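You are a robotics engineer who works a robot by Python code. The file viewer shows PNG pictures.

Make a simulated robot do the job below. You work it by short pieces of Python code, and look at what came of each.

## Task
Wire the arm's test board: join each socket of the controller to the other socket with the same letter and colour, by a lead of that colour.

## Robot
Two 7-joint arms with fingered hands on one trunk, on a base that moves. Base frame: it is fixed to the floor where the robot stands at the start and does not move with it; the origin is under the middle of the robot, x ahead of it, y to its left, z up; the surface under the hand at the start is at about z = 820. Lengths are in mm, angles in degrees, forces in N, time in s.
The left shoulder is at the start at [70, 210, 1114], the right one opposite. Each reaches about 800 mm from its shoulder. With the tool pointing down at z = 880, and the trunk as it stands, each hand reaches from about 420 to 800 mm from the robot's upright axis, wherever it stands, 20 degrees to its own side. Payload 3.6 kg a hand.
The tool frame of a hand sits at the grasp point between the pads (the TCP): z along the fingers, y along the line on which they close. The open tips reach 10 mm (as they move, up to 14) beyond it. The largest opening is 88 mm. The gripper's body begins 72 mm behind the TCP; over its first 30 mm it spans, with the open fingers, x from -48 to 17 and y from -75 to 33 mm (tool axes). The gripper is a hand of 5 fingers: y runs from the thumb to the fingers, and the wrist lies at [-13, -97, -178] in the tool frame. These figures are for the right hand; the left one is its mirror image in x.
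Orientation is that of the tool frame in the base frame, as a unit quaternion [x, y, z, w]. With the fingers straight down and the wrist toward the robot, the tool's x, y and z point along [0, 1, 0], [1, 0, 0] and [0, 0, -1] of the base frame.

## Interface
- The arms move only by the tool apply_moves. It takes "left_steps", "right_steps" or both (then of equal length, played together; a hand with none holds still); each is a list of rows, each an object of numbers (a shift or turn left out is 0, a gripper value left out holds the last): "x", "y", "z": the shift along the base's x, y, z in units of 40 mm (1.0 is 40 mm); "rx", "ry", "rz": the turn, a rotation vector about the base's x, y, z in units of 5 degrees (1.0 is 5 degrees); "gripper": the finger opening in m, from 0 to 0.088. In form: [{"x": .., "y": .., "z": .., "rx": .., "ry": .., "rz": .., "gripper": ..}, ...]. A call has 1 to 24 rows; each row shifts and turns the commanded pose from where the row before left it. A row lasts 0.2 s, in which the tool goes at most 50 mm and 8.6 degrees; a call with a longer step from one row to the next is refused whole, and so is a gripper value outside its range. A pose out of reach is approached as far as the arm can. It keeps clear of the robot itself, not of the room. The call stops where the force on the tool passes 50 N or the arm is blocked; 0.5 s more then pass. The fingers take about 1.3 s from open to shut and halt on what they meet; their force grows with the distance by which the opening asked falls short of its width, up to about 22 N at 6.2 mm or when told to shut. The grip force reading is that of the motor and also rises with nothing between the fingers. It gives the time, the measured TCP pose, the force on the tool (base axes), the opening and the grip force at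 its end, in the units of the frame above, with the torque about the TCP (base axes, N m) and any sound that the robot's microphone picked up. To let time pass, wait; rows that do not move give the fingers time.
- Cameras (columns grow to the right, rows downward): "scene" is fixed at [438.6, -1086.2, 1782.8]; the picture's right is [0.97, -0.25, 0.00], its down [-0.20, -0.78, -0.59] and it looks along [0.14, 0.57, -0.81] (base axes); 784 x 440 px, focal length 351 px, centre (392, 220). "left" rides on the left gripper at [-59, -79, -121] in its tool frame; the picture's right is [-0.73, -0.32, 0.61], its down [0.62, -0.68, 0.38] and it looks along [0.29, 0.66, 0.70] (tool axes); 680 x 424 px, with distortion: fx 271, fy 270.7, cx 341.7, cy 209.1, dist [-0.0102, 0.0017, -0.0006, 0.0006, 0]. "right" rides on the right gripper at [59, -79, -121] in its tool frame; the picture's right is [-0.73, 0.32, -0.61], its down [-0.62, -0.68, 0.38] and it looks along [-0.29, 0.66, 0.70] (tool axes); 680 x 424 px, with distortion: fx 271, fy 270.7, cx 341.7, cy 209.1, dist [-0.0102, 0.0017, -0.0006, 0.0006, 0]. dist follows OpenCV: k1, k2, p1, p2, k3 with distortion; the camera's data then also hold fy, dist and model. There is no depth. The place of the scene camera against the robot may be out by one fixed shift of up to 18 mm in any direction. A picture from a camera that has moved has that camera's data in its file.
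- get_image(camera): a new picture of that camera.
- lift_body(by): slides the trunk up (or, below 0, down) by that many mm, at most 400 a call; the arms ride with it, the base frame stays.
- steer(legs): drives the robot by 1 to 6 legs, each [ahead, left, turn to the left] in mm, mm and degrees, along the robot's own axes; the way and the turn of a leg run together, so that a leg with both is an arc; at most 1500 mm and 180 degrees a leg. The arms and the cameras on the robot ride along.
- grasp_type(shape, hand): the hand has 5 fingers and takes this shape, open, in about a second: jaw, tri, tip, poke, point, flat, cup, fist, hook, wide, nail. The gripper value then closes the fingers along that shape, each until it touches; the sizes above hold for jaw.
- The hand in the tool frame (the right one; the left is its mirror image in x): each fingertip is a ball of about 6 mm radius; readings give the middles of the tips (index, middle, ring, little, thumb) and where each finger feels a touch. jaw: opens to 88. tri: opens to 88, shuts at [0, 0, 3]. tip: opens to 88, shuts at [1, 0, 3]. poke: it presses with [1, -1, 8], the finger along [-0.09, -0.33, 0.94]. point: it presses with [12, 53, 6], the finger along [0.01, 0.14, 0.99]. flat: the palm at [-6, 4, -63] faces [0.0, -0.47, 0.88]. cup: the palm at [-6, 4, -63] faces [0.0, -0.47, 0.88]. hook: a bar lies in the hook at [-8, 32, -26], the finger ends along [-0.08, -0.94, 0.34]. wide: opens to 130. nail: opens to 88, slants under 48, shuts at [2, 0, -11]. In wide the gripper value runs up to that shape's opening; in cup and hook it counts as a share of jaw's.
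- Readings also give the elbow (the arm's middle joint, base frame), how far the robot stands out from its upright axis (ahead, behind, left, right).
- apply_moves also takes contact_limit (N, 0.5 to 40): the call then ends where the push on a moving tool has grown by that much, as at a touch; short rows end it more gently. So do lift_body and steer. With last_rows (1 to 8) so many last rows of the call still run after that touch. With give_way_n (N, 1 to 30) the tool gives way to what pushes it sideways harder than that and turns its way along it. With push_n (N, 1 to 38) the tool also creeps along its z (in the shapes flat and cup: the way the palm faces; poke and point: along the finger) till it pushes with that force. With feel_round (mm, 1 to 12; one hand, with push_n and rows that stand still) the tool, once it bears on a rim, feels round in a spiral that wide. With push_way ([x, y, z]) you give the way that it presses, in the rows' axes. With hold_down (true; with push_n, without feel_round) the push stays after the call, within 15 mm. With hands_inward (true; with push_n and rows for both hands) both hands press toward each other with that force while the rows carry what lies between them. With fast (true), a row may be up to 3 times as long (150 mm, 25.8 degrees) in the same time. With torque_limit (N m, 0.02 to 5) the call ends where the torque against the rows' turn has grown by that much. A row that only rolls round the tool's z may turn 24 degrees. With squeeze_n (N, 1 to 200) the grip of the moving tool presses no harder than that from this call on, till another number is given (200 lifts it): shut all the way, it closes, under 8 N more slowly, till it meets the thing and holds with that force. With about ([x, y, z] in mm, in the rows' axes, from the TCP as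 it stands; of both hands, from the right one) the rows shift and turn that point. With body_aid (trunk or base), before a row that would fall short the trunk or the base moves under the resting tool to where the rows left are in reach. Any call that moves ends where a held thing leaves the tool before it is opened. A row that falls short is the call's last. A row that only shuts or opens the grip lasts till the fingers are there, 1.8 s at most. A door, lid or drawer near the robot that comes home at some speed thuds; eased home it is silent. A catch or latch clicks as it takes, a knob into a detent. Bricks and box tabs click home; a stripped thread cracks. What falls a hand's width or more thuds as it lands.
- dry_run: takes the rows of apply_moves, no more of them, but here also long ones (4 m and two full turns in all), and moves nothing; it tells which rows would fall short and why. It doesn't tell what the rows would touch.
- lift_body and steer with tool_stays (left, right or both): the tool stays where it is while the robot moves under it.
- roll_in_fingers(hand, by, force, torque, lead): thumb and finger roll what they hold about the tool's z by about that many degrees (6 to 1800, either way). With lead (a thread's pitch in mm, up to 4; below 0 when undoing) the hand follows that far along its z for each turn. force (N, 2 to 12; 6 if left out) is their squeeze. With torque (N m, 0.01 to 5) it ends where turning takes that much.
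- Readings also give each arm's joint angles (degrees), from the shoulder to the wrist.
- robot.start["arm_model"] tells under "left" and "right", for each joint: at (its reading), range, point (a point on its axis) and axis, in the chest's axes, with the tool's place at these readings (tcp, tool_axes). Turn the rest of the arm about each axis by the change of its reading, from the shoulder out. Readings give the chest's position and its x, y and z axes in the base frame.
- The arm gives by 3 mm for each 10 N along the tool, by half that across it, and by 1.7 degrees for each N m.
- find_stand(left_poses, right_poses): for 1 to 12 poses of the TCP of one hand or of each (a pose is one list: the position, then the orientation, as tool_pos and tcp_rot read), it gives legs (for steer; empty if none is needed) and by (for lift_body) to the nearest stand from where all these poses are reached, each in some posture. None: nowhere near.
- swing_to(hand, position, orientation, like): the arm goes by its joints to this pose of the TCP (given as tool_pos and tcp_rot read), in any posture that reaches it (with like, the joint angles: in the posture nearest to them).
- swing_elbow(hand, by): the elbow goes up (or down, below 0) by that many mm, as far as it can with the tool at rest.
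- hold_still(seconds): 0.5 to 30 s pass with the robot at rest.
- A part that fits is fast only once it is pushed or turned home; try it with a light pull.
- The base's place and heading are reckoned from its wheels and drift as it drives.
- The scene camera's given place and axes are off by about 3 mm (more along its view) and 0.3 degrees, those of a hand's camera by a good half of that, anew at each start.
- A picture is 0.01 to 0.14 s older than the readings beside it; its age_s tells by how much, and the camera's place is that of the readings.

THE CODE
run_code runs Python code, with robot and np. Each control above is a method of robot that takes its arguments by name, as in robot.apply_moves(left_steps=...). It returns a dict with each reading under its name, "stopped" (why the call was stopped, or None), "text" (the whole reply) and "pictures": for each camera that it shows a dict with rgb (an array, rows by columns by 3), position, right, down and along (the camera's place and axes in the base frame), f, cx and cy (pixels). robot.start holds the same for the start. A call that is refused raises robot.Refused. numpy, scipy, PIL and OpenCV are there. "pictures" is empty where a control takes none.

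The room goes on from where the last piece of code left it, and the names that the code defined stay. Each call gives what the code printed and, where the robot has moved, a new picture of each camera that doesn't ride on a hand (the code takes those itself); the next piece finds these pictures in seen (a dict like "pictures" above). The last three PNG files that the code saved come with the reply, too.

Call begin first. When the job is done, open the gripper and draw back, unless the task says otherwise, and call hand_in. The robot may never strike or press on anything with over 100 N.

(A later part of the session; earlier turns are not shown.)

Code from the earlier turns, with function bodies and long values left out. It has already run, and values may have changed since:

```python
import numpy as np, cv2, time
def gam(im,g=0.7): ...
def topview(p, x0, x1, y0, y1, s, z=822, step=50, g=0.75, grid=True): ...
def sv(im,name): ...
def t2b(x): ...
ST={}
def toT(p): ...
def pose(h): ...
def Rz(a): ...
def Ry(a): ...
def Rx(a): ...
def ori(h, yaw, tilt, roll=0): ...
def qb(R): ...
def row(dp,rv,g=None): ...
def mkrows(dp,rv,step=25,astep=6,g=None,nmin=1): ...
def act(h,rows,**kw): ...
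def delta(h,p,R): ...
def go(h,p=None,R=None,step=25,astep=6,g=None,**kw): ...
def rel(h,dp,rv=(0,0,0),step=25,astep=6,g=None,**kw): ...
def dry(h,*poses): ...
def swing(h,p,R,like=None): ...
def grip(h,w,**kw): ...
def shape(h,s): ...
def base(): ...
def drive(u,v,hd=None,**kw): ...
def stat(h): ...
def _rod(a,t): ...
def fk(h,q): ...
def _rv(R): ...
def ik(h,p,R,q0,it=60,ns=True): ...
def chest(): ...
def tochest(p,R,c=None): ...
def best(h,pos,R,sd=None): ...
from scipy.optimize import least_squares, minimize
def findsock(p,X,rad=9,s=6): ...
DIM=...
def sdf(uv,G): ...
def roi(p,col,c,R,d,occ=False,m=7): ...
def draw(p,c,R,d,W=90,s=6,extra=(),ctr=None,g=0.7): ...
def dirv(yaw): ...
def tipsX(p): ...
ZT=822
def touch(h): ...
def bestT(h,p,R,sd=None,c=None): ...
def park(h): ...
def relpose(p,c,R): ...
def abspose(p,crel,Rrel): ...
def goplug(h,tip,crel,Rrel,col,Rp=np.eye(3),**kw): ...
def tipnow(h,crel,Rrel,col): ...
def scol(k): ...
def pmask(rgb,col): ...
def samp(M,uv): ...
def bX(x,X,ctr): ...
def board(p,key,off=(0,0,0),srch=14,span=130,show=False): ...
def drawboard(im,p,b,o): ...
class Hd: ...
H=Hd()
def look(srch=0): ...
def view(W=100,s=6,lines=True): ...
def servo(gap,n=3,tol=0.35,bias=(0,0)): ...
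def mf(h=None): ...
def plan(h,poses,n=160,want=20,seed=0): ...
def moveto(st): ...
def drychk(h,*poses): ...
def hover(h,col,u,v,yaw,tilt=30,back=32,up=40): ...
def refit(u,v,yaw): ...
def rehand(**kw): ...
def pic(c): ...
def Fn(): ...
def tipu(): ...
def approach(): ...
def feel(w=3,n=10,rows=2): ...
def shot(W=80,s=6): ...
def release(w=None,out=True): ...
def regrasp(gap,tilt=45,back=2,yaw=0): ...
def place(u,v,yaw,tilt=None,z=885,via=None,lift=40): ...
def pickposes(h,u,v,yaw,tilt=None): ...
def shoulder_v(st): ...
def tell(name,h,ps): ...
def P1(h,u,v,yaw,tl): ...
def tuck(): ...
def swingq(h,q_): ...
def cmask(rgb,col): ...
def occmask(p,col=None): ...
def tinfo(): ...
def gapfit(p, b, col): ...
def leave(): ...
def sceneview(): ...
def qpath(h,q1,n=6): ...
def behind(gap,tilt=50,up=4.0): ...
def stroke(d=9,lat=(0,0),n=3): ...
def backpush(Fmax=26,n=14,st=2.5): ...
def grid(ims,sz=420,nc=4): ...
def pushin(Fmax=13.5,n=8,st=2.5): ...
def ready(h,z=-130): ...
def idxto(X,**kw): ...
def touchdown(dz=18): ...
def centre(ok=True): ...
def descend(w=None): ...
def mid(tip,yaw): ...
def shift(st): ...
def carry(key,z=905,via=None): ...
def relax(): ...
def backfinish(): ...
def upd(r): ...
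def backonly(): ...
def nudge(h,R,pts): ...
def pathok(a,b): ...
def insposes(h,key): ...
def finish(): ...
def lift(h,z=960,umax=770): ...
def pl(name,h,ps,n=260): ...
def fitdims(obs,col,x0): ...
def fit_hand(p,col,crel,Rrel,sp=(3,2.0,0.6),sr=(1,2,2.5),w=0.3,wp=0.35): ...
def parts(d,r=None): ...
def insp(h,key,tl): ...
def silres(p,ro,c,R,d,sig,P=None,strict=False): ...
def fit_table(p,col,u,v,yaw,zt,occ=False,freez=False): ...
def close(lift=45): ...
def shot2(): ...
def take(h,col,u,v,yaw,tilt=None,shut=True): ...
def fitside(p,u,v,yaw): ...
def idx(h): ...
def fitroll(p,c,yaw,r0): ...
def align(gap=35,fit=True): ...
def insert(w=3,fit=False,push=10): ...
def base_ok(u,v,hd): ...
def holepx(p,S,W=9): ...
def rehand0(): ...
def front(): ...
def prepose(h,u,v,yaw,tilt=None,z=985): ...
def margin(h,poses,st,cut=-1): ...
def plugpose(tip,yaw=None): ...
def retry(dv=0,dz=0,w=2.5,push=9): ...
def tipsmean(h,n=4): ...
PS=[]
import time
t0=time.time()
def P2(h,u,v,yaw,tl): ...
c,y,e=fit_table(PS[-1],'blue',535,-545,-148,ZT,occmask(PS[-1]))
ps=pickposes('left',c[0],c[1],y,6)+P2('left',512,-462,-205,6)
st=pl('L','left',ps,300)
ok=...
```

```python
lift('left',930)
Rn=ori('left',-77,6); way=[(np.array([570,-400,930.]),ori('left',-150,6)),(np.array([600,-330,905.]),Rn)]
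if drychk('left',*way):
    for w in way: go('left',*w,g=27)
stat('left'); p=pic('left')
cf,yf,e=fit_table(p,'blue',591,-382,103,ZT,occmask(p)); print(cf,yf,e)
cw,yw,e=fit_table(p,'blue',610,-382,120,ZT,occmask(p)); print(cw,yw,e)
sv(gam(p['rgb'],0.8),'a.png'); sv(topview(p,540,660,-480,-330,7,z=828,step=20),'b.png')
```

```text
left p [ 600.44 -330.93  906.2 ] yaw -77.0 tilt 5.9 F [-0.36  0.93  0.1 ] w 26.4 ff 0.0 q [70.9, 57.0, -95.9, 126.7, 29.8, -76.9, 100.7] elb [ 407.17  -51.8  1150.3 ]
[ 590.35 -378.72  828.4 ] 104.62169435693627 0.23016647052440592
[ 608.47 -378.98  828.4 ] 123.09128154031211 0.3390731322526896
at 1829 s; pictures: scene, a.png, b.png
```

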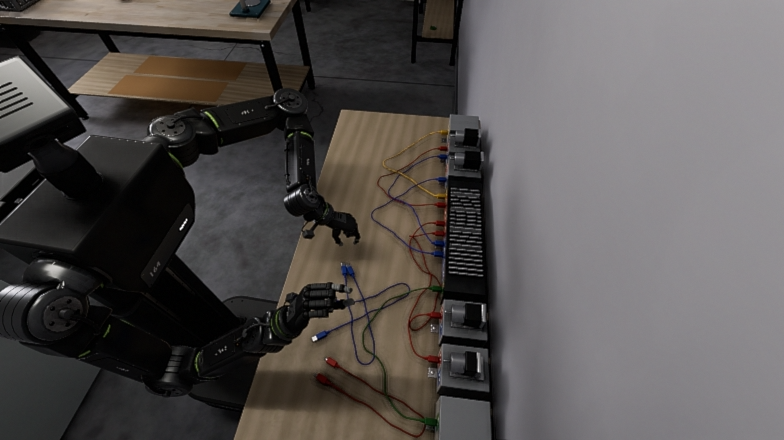

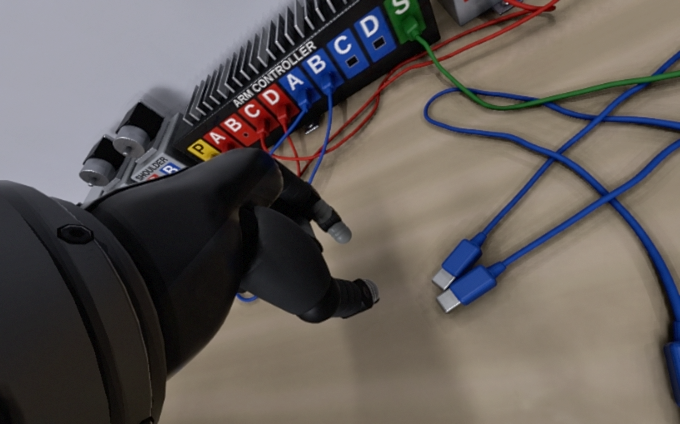

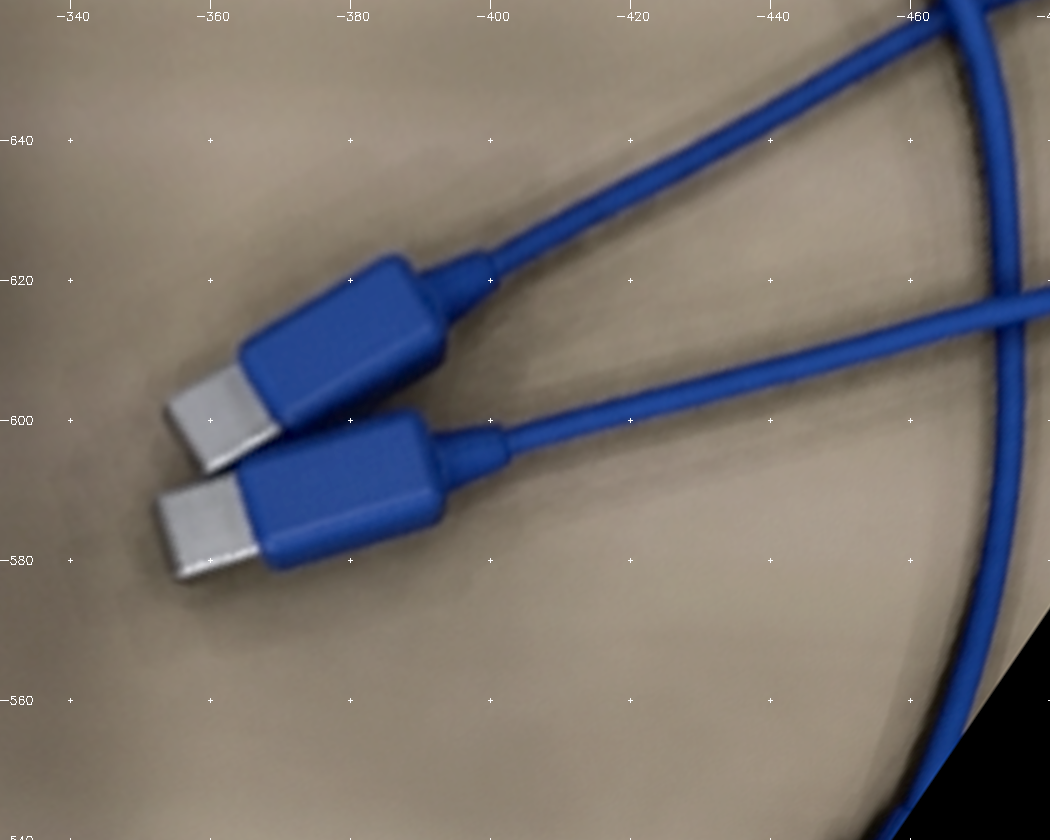

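```python
grip('left',40)
go('left',[585,-405,880],Rn)
nudge('left',Rn,[(610,-409),(607,-399),(606,-390),(606,-380),(612,-374),(620,-372)])
im=H.im2
go('left',[600,-335,900],Rn)
p=pic('left'); sv(topview(p,540,680,-480,-330,6,z=828,step=20),'b.png'); sv(im,'a.png')
```

```text
off left [-3.16 -1.16  0.54] [-0.23 -0.04 -0.04]
  index at [ 607.68 -408.47  825.53]
at 1846 s; pictures: scene, b.png, a.png
```

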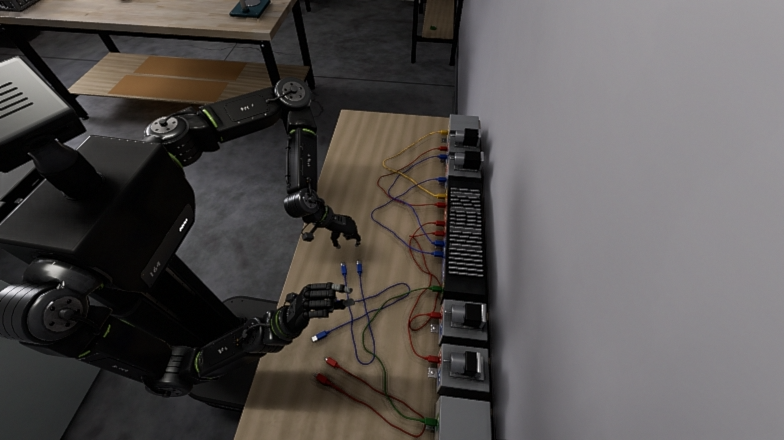

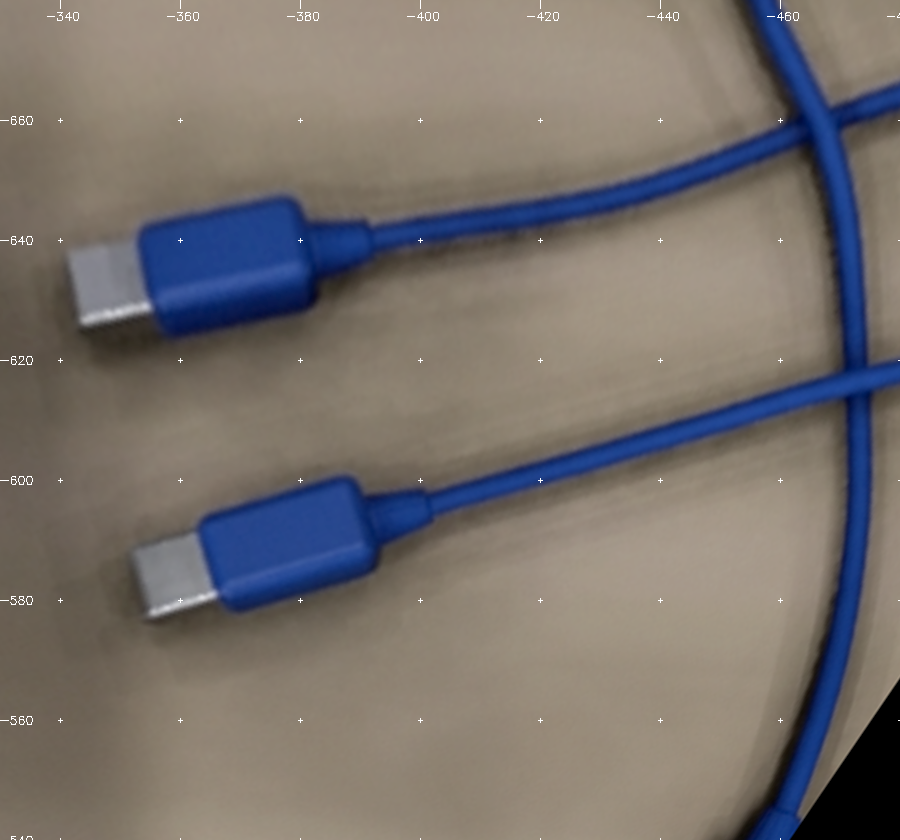

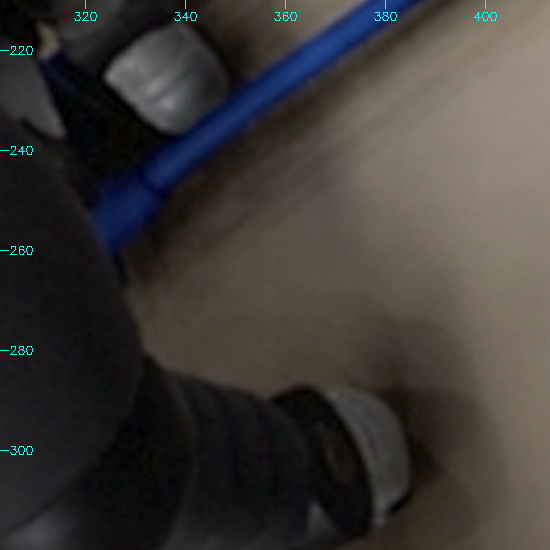

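```python
cf,yf,e=fit_table(p,'blue',589,-378,104,ZT,occmask(p)); print(cf,yf,e)
cw,yw,e=fit_table(p,'blue',636,-368,100,ZT,occmask(p)); print(cw,yw,e)
lift('left',930)
ps=pickposes('left',561,-579,-147,6)+P2('left',572,-578,-218,6); print(margin('left',ps,np.array(base()))[0])
go('left',[590,-480,930],ori('left',-120,6))
ok=take('left','blue',561,-579,-147,tilt=6,shut=False); print(ok); stat('left')
```

```text
[ 589.11 -378.09  828.4 ] 105.73802208329303 0.09844966088452818
[ 635.13 -367.91  828.4 ] 101.34326135778579 0.08878385210792236
15.590068275746148
  plug [ 558.99 -581.01  828.4 ] yaw -147.3 e 0.07
left p [ 588.3  -561.67  867.9 ] yaw -147.1 tilt 6.0 F [-0.34 -0.24  0.1 ] w 25.1 ff 0.0 q [89.8, 20.4, -121.6, 99.0, 55.6, -26.1, 52.5] elb [ 511.65 -221.37 1196.8 ]
  down: touch True tips z 827.9 829.6 plug-pinch [-0.11  3.29 -0.22] dyaw -0.2 e 0.10
  down: touch True tips z 828.3 829.5 plug-pinch [ 1.05 -0.76  0.26] dyaw 0.2 e 0.06
True
left p [ 561.25 -579.25  829.5 ] yaw -147.1 tilt 6.1 F [ 0.52 -0.23 -0.1 ] w 27.0 ff 0.0 q [81.9, 18.0, -119.1, 97.9, 44.1, -29.7, 59.4] elb [ 510.   -231.69 1159.6 ]
at 1859 s; pictures: scene, a.png
```

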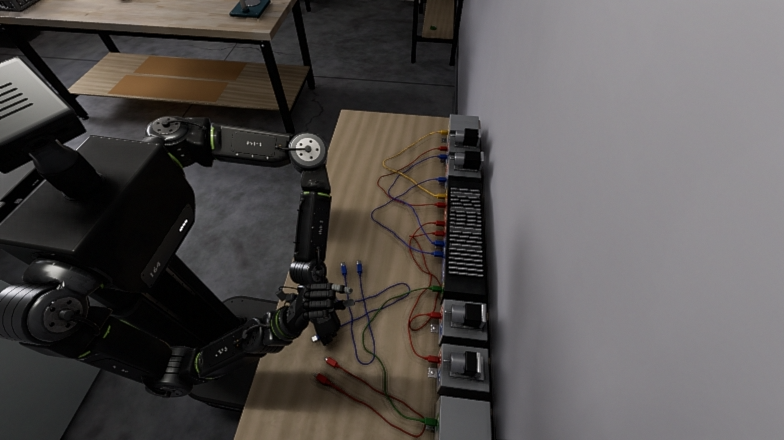

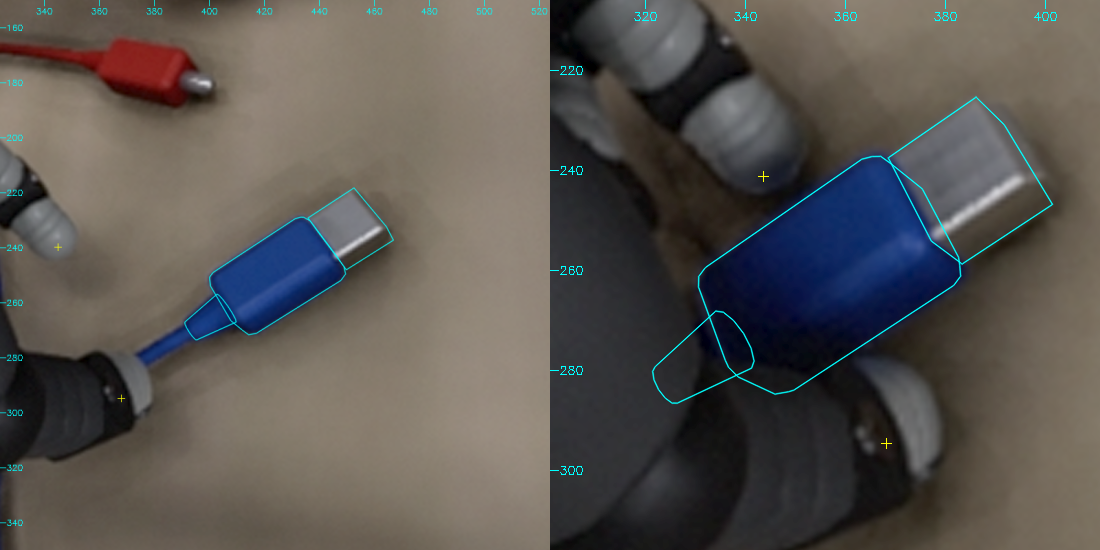

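```python
ok=close(lift=12)
if ok:
    ok=place(573,-578,-220,z=842,lift=45); print(ok); stat('left')
    p=pic('left'); print(fit_table(p,'blue',573,-578,-215,ZT,occmask(p))); sv(gam(p['rgb'],0.8),'a.png')
for y_ in(-76,-60,-45,-30): print(y_,'%.0f'%margin('left',P2('left',485,-530,y_,6),np.array(base()))[0])
```

```text
shut: w 8.2 ff 21.9 21.9 [[-1.1, 6.3, 3.4], None, None, None, [-0.5, -9.1, 1.6]]
  too narrow, opened
-76 2
-60 0
-45 -1
-30 -1
at 1863 s; pictures: scene
```

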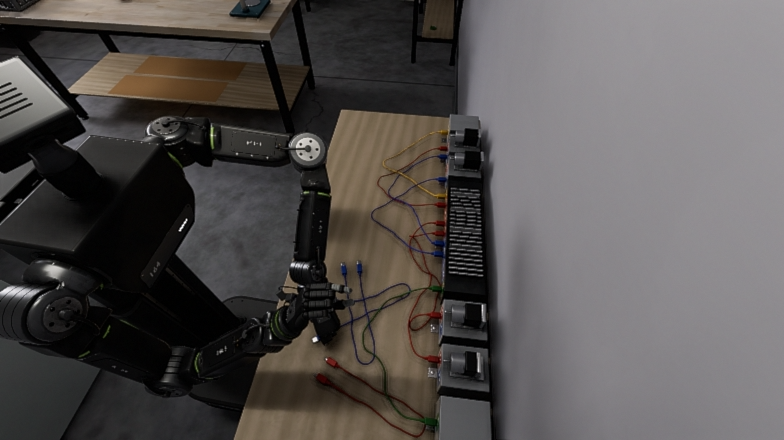

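```python
_c=open('lib30.py').read().replace('<8.5:','<6.8:'); exec(_c); open('lib36.py','w').write(_c)
im0=H.im3; H.c=H.c2; rel('left',(0,0,4),step=3); ok=centre(touchdown(9)); print(ok)
ok=ok and close(lift=12); sv(grid([im0,H.im2,H.im3],500),'b.png')
if ok:
    ok=place(573,-578,-220,z=842,lift=45); print(ok); stat('left')
    p=pic('left'); print(fit_table(p,'blue',573,-578,-215,ZT,occmask(p))); sv(gam(p['rgb'],0.8),'a.png')
```

```text
down: touch True tips z 827.4 829.0 plug-pinch [ 1.46  3.59 -0.21] dyaw 0.5 e 0.06
  down: touch True tips z 827.6 828.2 plug-pinch [ 0.61  0.96 -0.19] dyaw 0.4 e 0.05
True
  shut: w 10.9 ff 21.5 21.5 [[-1.0, 8.8, 3.0], None, None, None, [0.4, -6.4, 2.3]]
  in-hand change [ 0.42  3.11  0.26 -0.01  1.47 -1.07] w 10.7
  crel [-1.05  5.9   4.03] ff 21.7
  off left [-2.47 -1.13  1.28] [ 0.01 -0.33  0.11]
  set down True [ 579.26 -573.69  829.  ]
True
left p [ 578.61 -573.95  876.3 ] yaw 141.2 tilt 7.8 F [ 0.43 -0.26  0.2 ] w 24.3 ff 0.0 q [75.9, 7.7, -98.7, 61.7, 121.6, -70.1, -77.7] elb [ 504.46 -287.45 1135.5 ]
(array([ 557.97, -591.09,  828.4 ]), np.float64(-190.53191860223126), np.float64(0.08061799380666787))
at 1882 s; pictures: scene, b.png, a.png
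```

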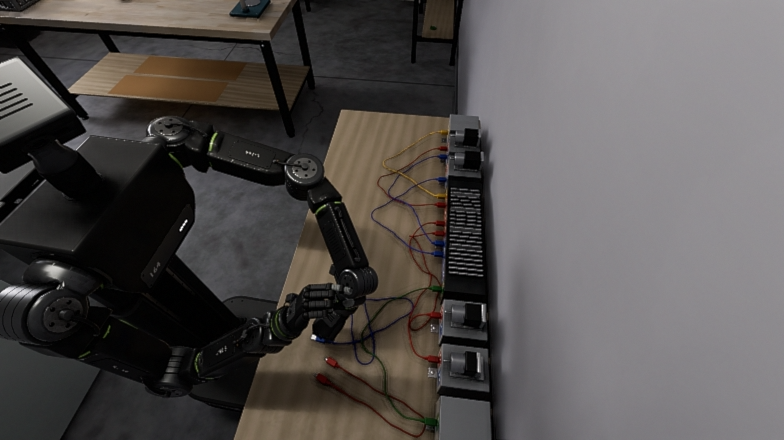

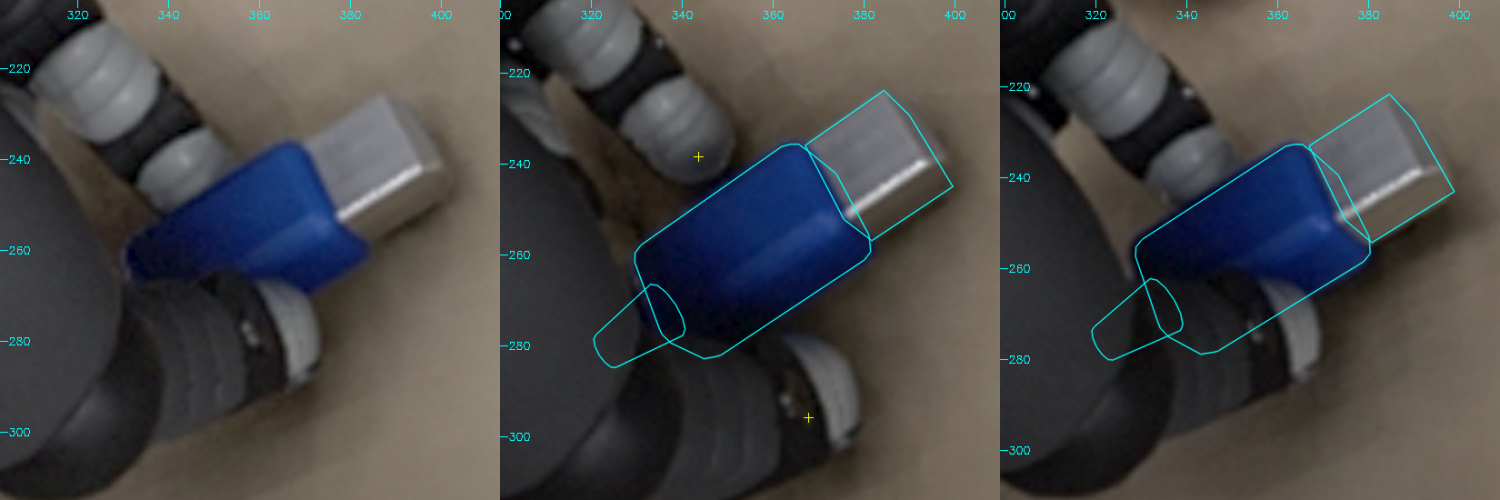

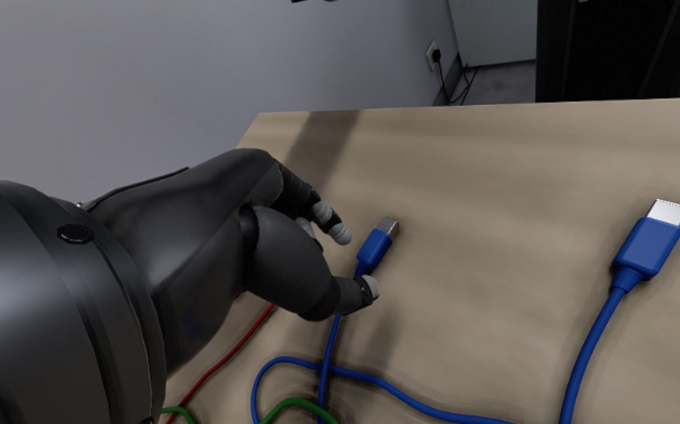

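```python
lift('left',960); go('left',[600,-400,985],ori('left',-130,10)); go('left',[610,-230,1020],ori('left',-85,20)); stat('left')
moveto((120,-280,0)); print(ready('left'))
r=upd(robot.swing_elbow(hand='right',by=200)); stat('right'); print(ready('right')); print(ST['stands out'])
s_f=pl('f','right',pickposes('right',589,-378,106)+P2('right',487,-528,155,38),300)
s_L=pl('L','right',pickposes('right',520,-452,155),300)
s_R=pl('R','right',pickposes('right',558,-591,170),300)
sv(sceneview(),'c.png')
```

```text
off left [-1.8  -3.12  0.6 ] [-0.23 -0.39 -0.08]
left p [ 608.95 -232.32 1020.1 ] yaw -85.0 tilt 20.0 F [0.41 0.05 0.6 ] w 24.3 ff 0.0 q [110.1, 85.3, -117.3, 127.3, 62.6, -47.8, 69.2] elb [ 285.03   21.7  1219.5 ]
  base [ 122.1 -285.5    0. ]
left p [ 612.65  -24.98 1082.9 ] yaw -79.9 tilt 25.1 F [ 0.1   0.57 -0.3 ] w 24.3 ff 0.1 q [74.8, 79.7, -68.3, 123.9, 71.8, -57.9, 66.9] elb [ 270.42  220.69 1201.4 ]
True
right p [ 681.41 -367.61 1172.8 ] yaw 103.8 tilt -7.9 F [-0.32 -0.55 -0.1 ] w 23.6 ff 0.0 q [11.2, 3.5, -14.1, 118.0, -73.4, 1.7, 72.2] elb [ 274.46 -509.05  921.4 ]
right p [ 612.71 -546.94 1084.  ] yaw 80.0 tilt 24.8 F [0.23 1.06 0.6 ] w 23.6 ff 0.0 q [70.4, 79.4, -63.8, 123.9, 71.3, -58.4, 66.6] elb [ 268.68 -796.59 1201.7 ]
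True
[532.0, 267.0, 576.0, 576.0]
f right [ 122. -286.    0.] m 16 True
L right [ 122. -286.    0.] m 18 True
R right [ 219. -425.    2.] m 15 True
at 1897 s; pictures: scene, c.png
```

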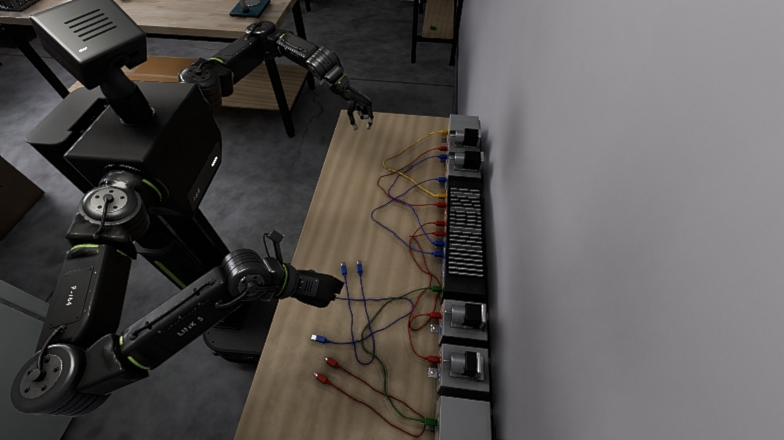

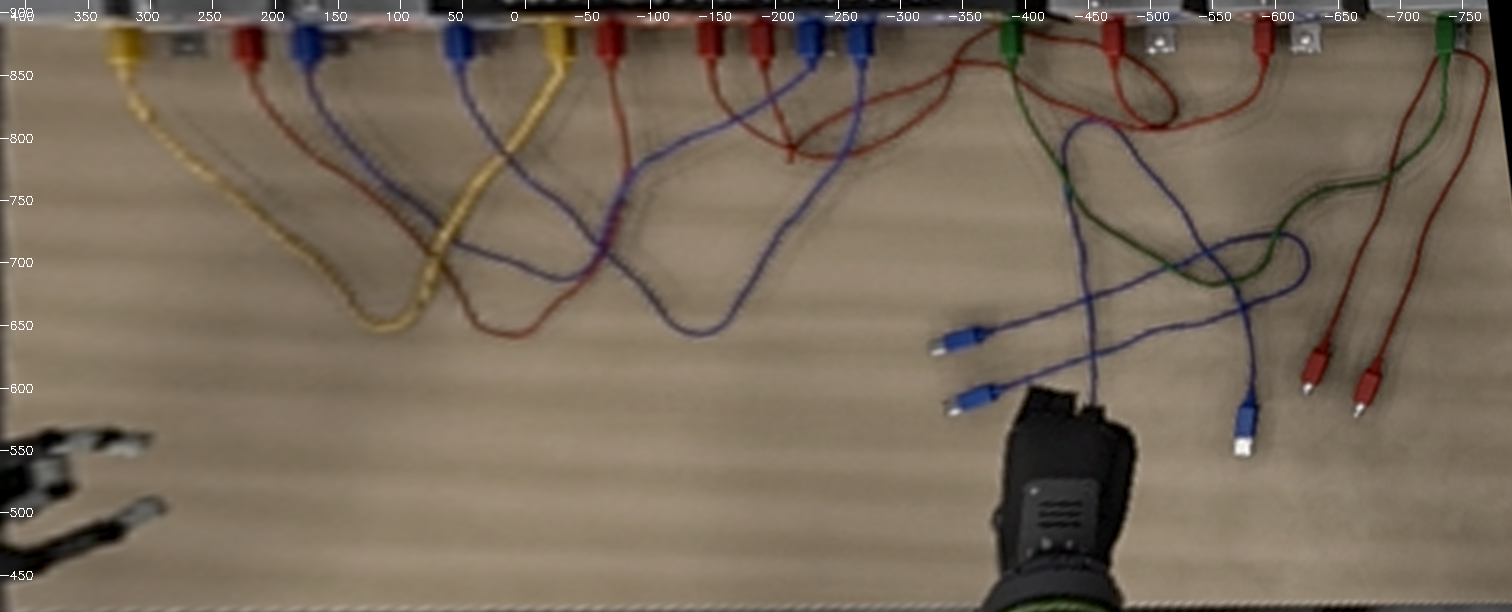

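```python
ok=prepose('right',589,-378,106) and take('right','blue',589,-378,106,shut=False); print(ok); stat('right')
```

```text
prepose m 27 low 990 umax 612 vmin -793 [ 69.  65. -84. 117.  81. -32.  47.]
right p [ 596.34 -408.15  986.3 ] yaw 105.9 tilt 38.1 F [0.47 0.18 0.9 ] w 23.6 ff 0.0 q [67.2, 64.6, -81.7, 117.1, 79.5, -32.3, 47.6] elb [ 333.73 -758.95 1161.  ]
  plug [ 588.49 -381.63  828.4 ] yaw 105.3 e 0.12
right p [ 596.29 -409.13  868.9 ] yaw 105.9 tilt 38.4 F [0.5  0.09 0.1 ] w 25.8 ff 0.1 q [55.1, 58.5, -86.0, 105.4, 75.9, -19.7, 39.2] elb [ 344.17 -742.83 1112.1 ]
  down: touch True tips z 829.4 830.1 plug-pinch [ 4.11  2.46 -0.21] dyaw 0.5 e 0.09
  down: touch True tips z 829.6 830.3 plug-pinch [ 1.57 -0.42 -0.24] dyaw 0.8 e 0.09
True
right p [ 585.88 -384.75  829.4 ] yaw 105.2 tilt 37.8 F [-0.45  0.04 -1.3 ] w 26.4 ff 0.1 q [50.0, 53.9, -86.0, 103.1, 60.3, -17.8, 51.2] elb [ 346.28 -727.94 1086.  ]
at 1907 s; pictures: scene, a.png
```

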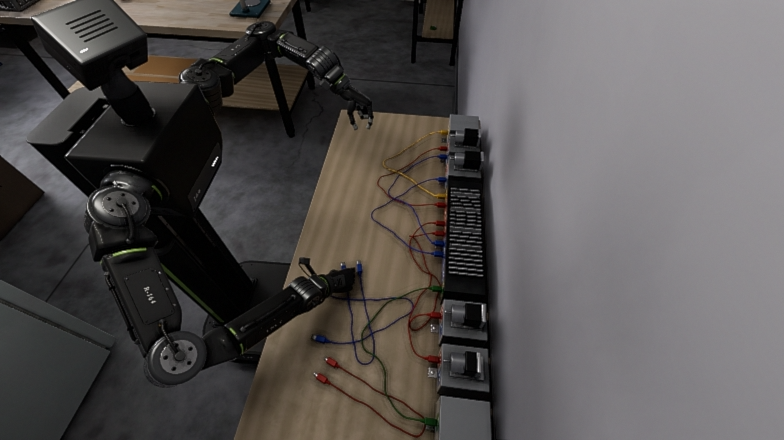

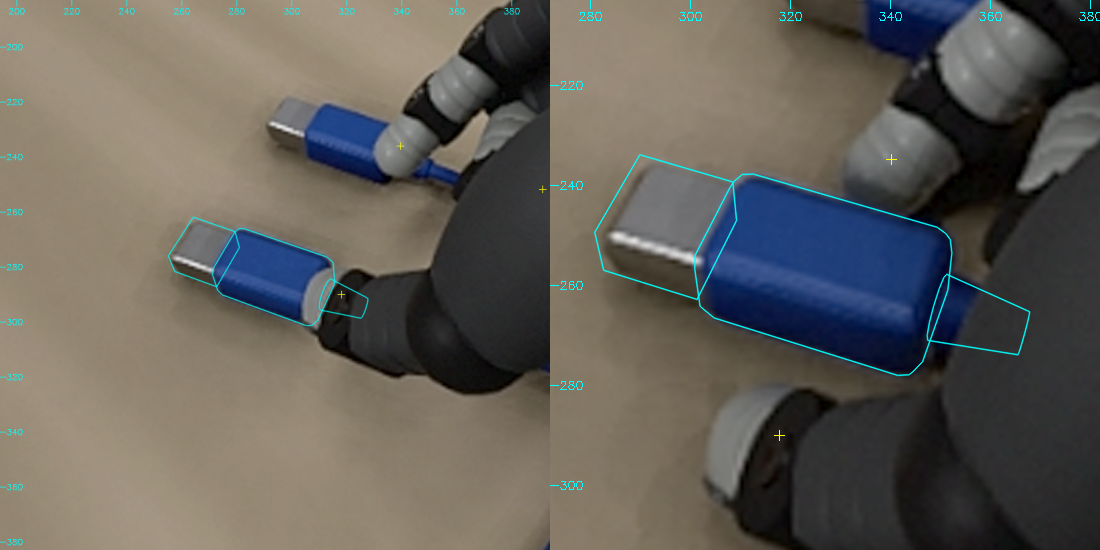

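```python
def fitdims1(p,c,y,col='blue'):
    x=np.array([27.2,14.6,12.2,c[0],c[1],y]); zt=c[2]-DIM[col]['H']/2
    mk=lambda x: dict(DIM[col],L=x[0],W=x[1],H=x[2],pl=11.7)
    ro=roi(p,col,c,Rz(y),DIM[col],occmask(p),5)
    s=least_squares(lambda x: np.r_[silres(p,ro,np.r_[x[3:5],zt+x[2]/2],Rz(x[5]),mk(x),0.45,None,True),(x[1]-x[2]-2.2)*1.0],x); return s.x,mk(s.x),zt
x,dR,zt_=fitdims1(H.p,H.c2,H.yaw2); print(x)
DIM['blueL']=dict(DIM['blue']); DIM['blue']=dR
H.c2=np.r_[x[3:5],zt_+x[2]/2]; H.yaw2=x[5]; H.im2=draw(H.p,H.c2,Rz(x[5]),dR,110,5)
ok=close(lift=40); sv(grid([H.im2,H.im3],550),'a.png')
if ok:
    ok=place(497,-527,150,z=872,via=[((520,-385,872),120),((480,-450,872),140)],lift=45); print(ok); stat('right')
    p=pic('right'); print(fit_table(p,'blue',490,-527,155,ZT,occmask(p))); sv(gam(p['rgb'],0.8),'b.png')
```

```text
[  26.57   14.46   12.49  586.79 -378.14  106.28]
  shut: w 10.4 ff 22.2 22.2 [[1.8, 6.1, 3.1], None, None, None, [0.8, -8.9, 2.7]]
  in-hand change [-0.61  3.54 -0.21 -0.    2.95  2.38] w 8.4
  crel [ 0.28 -1.54  6.  ] ff 21.8
  set down True [ 502.22 -527.84  829.  ]
True
right p [ 500.96 -529.84  873.4 ] yaw 147.3 tilt 40.1 F [-0.21 -1.37 -0.2 ] w 25.8 ff 0.1 q [48.2, 67.0, -74.8, 91.7, 130.4, -62.8, -43.9] elb [ 303.92 -767.84 1125.4 ]
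(array([ 475.17, -520.09,  828.25]), np.float64(175.12264958631397), np.float64(0.11324192258389666))
at 1929 s; pictures: scene, a.png, b.png
```

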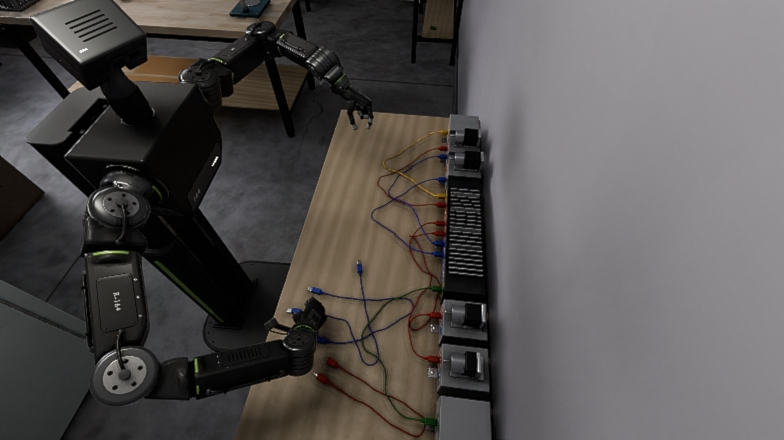

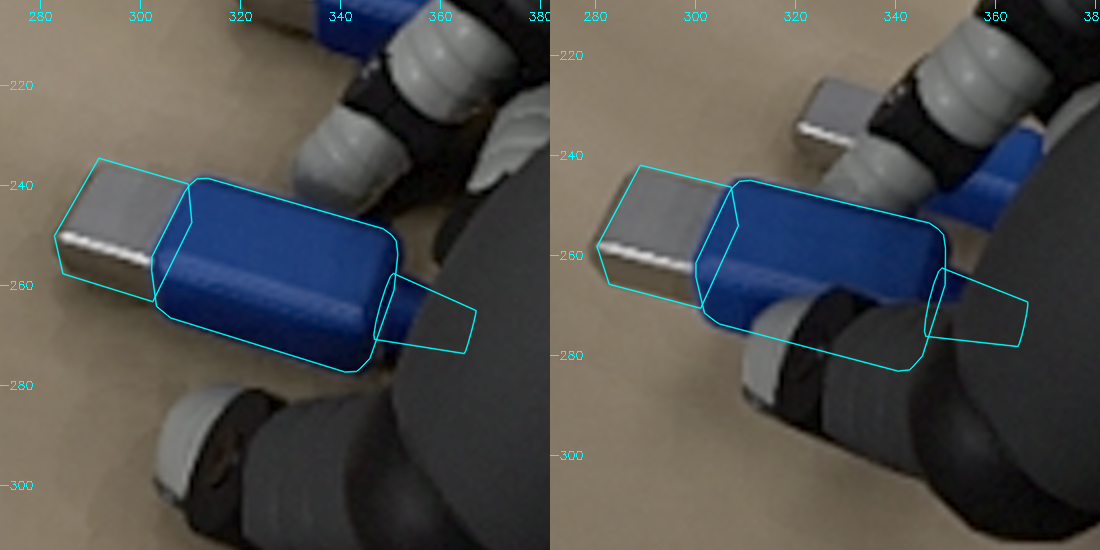

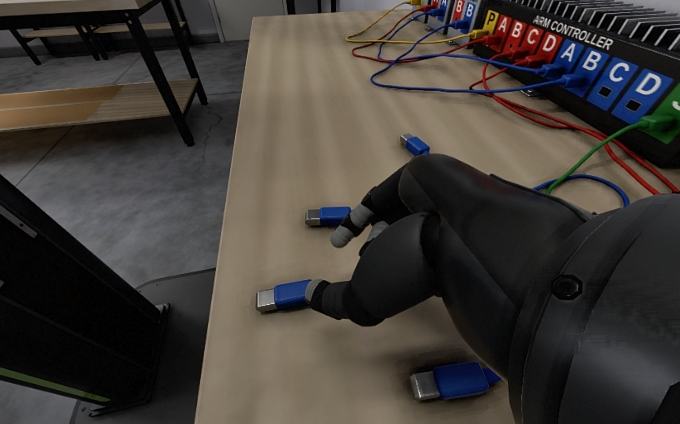

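```python
lift('right',940); go('right',[560,-560,960],ori('right',110,20)); stat('right')
p=pic('right'); sv(topview(p,420,860,-640,-280,2.6,z=826),'b.png'); sv(gam(p['rgb'],0.8),'a.png')
cL,yL,e=fit_table(p,'blue',520,-452,155,ZT,occmask(p)); print(cL,yL,e)
b=board(p,'cbD',H.off,16); print(b['x'],b['n'],b['rms'])
print(margin('right',pickposes('right',cL[0],cL[1],yL),np.array(base()))[0])
s2=pl('cbD','right',insposes('right','cbD')+P1('right',720,-330,45,38),400)
```

```text
right p [ 561.09 -559.66  959.9 ] yaw 109.9 tilt 20.4 F [-0.69 -0.16 -0.2 ] w 25.8 ff 0.0 q [55.3, 84.2, -71.4, 118.2, 90.6, -36.9, 14.9] elb [ 244.82 -798.74 1189.  ]
[ 518.71 -453.64  828.25] 166.97869664297252 0.16126853598624072
[-11.69 -22.26  -3.85   0.4    0.12  -0.82  -0.03] 136 0.14138286434611608
10.504141087780695
cbD right [161.  68.  10.] m 16 True
at 1932 s; pictures: scene, b.png, a.png
```

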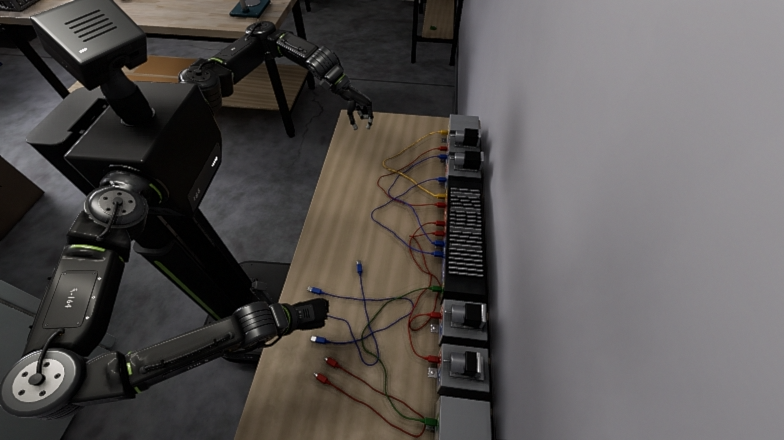

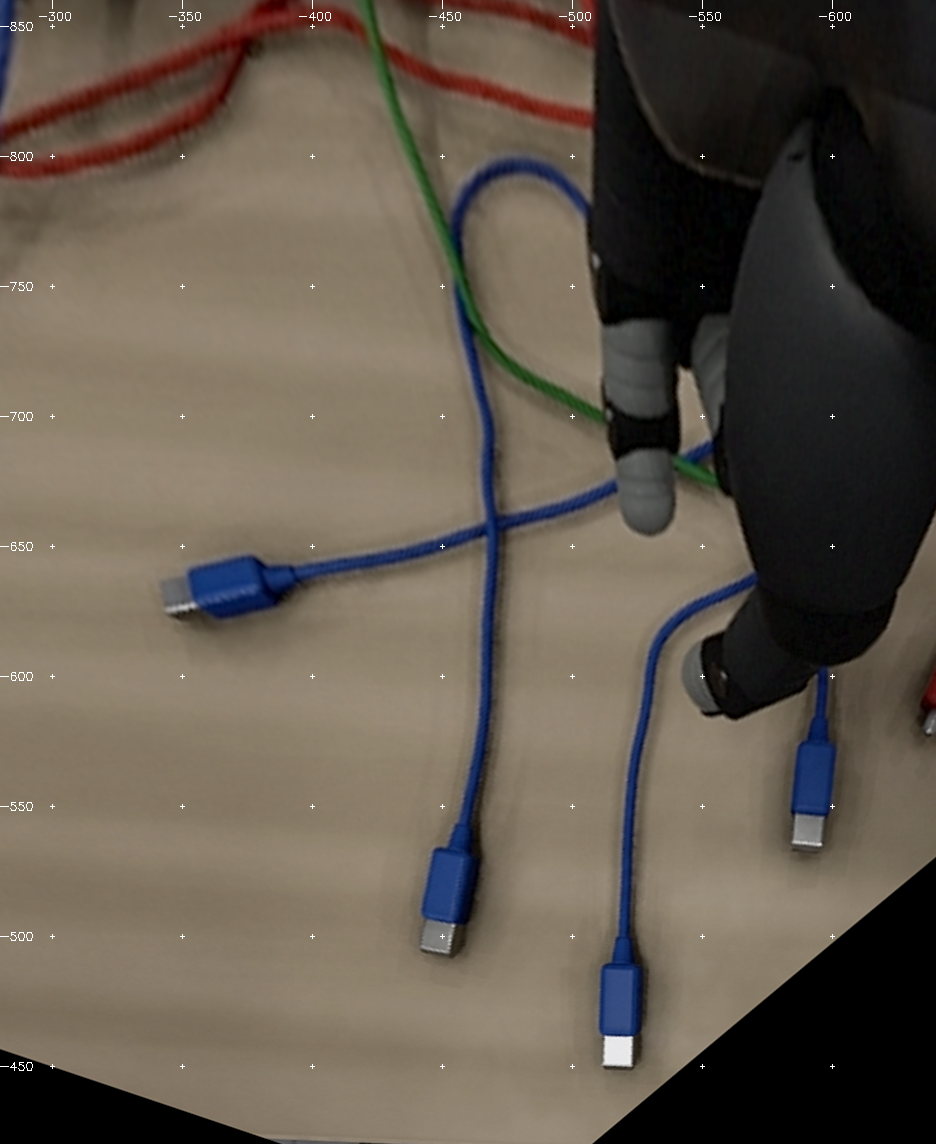

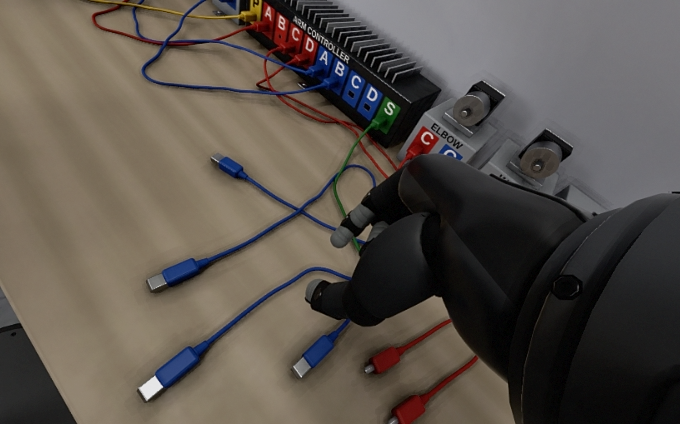

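```python
H.off=b['x'][:3].copy()
st=pl('L','right',pickposes('right',cL[0],cL[1],yL)+P1('right',560,-370,130,38),300)
lift('right',1000)
if np.abs(np.array(base())-st).max()>2: moveto(st)
ok=prepose('right',cL[0],cL[1],yL) and take('right','blue',cL[0],cL[1],yL); print(ok); stat('right')
```

```text
L right [ 167. -291.   -0.] m 15 True
  base [ 165.6 -293.6    0.1]
  prepose m 11 low 976 umax 642 vmin -805 [ 81.  59. -95. 101. 136. -70. -37.]
right p [ 547.46 -461.57  986.1 ] yaw 167.1 tilt 38.1 F [ 0.8  -0.12 -0.3 ] w 25.8 ff 0.1 q [76.6, 59.9, -89.4, 101.2, 133.3, -71.9, -35.3] elb [ 409.17 -752.48 1167.6 ]
  plug [ 517.98 -454.79  828.24] yaw 168.1 e 0.14
right p [ 548.92 -459.27  868.7 ] yaw 166.7 tilt 37.9 F [-0.83  0.21 -0.1 ] w 27.1 ff 0.1 q [65.3, 53.2, -94.2, 89.5, 130.7, -64.6, -48.7] elb [ 423.11 -731.87 1127.5 ]
  down: touch True tips z 828.0 828.4 plug-pinch [ 2.47 -0.78 -1.19] dyaw 0.2 e 0.15
  shut: w 7.8 ff 22.0 22.0 [[1.0, 6.1, 3.0], None, None, None, [1.0, -8.9, 1.9]]
  in-hand change [ 0.23  3.11 -0.19  0.06  2.75  2.18] w 8.1
  crel [ 1.29 -1.11  7.75] ff 21.8
True
right p [ 522.06 -458.42  875.3 ] yaw 168.3 tilt 38.1 F [ 0.46 -0.36 -0.2 ] w 8.1 ff 21.8 q [63.3, 56.6, -92.4, 96.3, 128.2, -63.7, -46.6] elb [ 405.56 -741.33 1122.5 ]
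at 1947 s; pictures: scene, a.png
```

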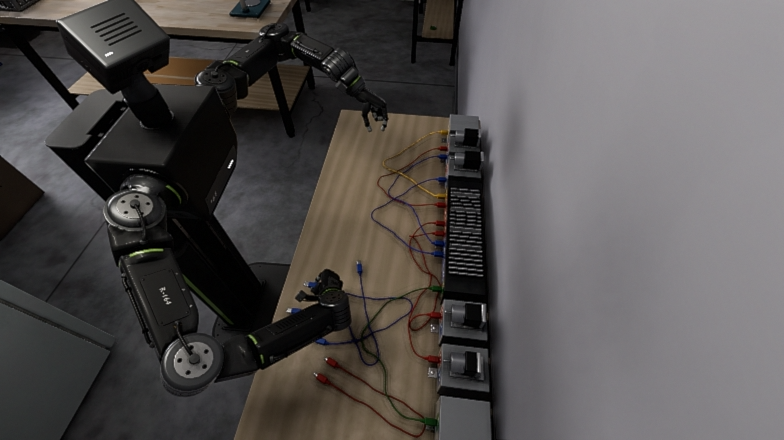

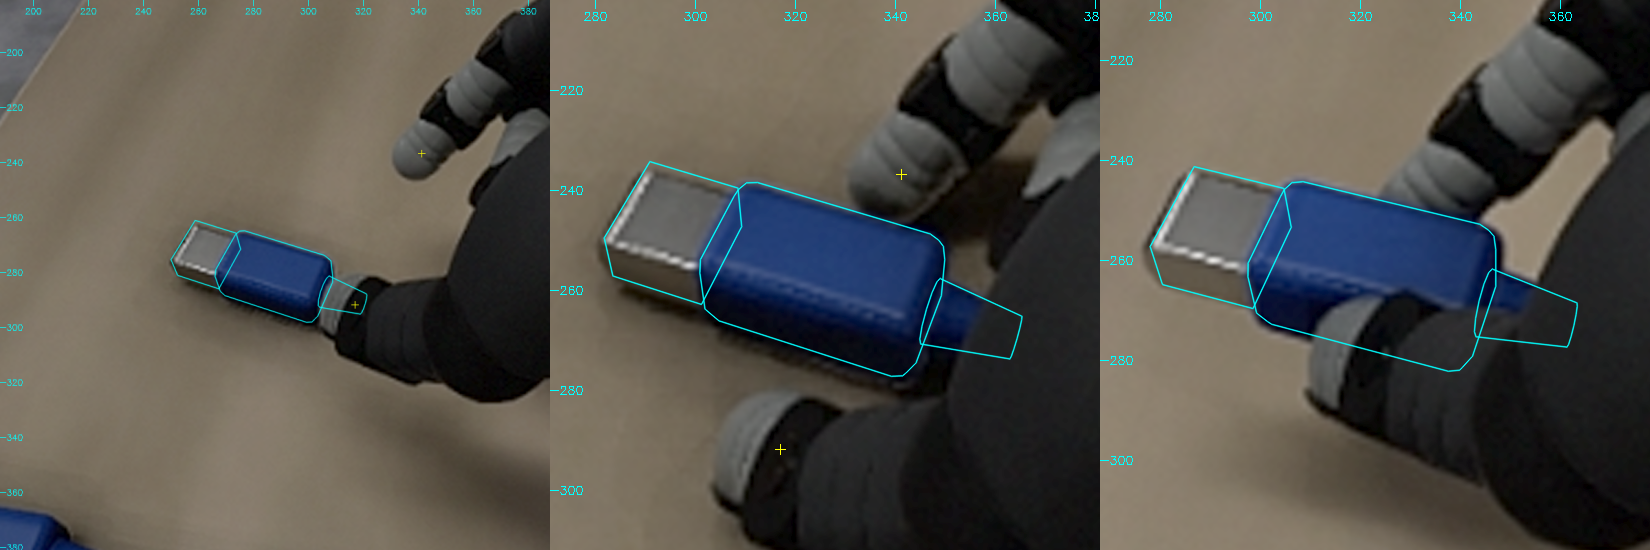

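```python
DIM['blue'].update(L=27.2,W=14.9,H=12.8,pl=11.9)
H.crel=H.crel0.copy(); H.Rrel=H.Rrel0; rehand(sp=(2,3,1.0),sr=(1.5,6,1.5)); ims=[H.im3]; print(H.crel)
p0,R0=pose('right'); go('right',[p0[0],p0[1],895],R0,step=10)
ok=mid((525,-360,895),135) and mid((620,-285,895),90) and mid((700,-275,895),65); stat('right')
for st in[(165,-100,5),(161,68,10)]:
    print(st,['%.0f'%margin('right',[plugpose(*w)],np.array(st,float))[0] for w in(((700,-275,895),65),((740,-290,895),45),((790,-330,895),20))])
sv(sceneview(),'c.png'); rehand0(); sv(grid(ims+[H.im3],550),'a.png')
```

```text
in-hand change [ 0.17  3.25 -0.35  0.11  5.22  0.36] w 8.1
[ 1.14 -1.25  7.84]
right p [ 686.41 -303.9   897.6 ] yaw 65.2 tilt 43.2 F [-0.44  0.58 -0.3 ] w 7.6 ff 22.4 q [38.3, 32.6, -67.1, 112.0, 2.9, -63.4, 116.6] elb [ 413.84 -645.72 1007.7 ]
(165, -100, 5) ['26', '22', '0']
(161, 68, 10) ['7', '15', '19']
  in-hand change [ 0.81 -0.89  0.01  0.12 -9.83 -0.54] w 7.6
at 1960 s; pictures: scene, c.png, a.png
```

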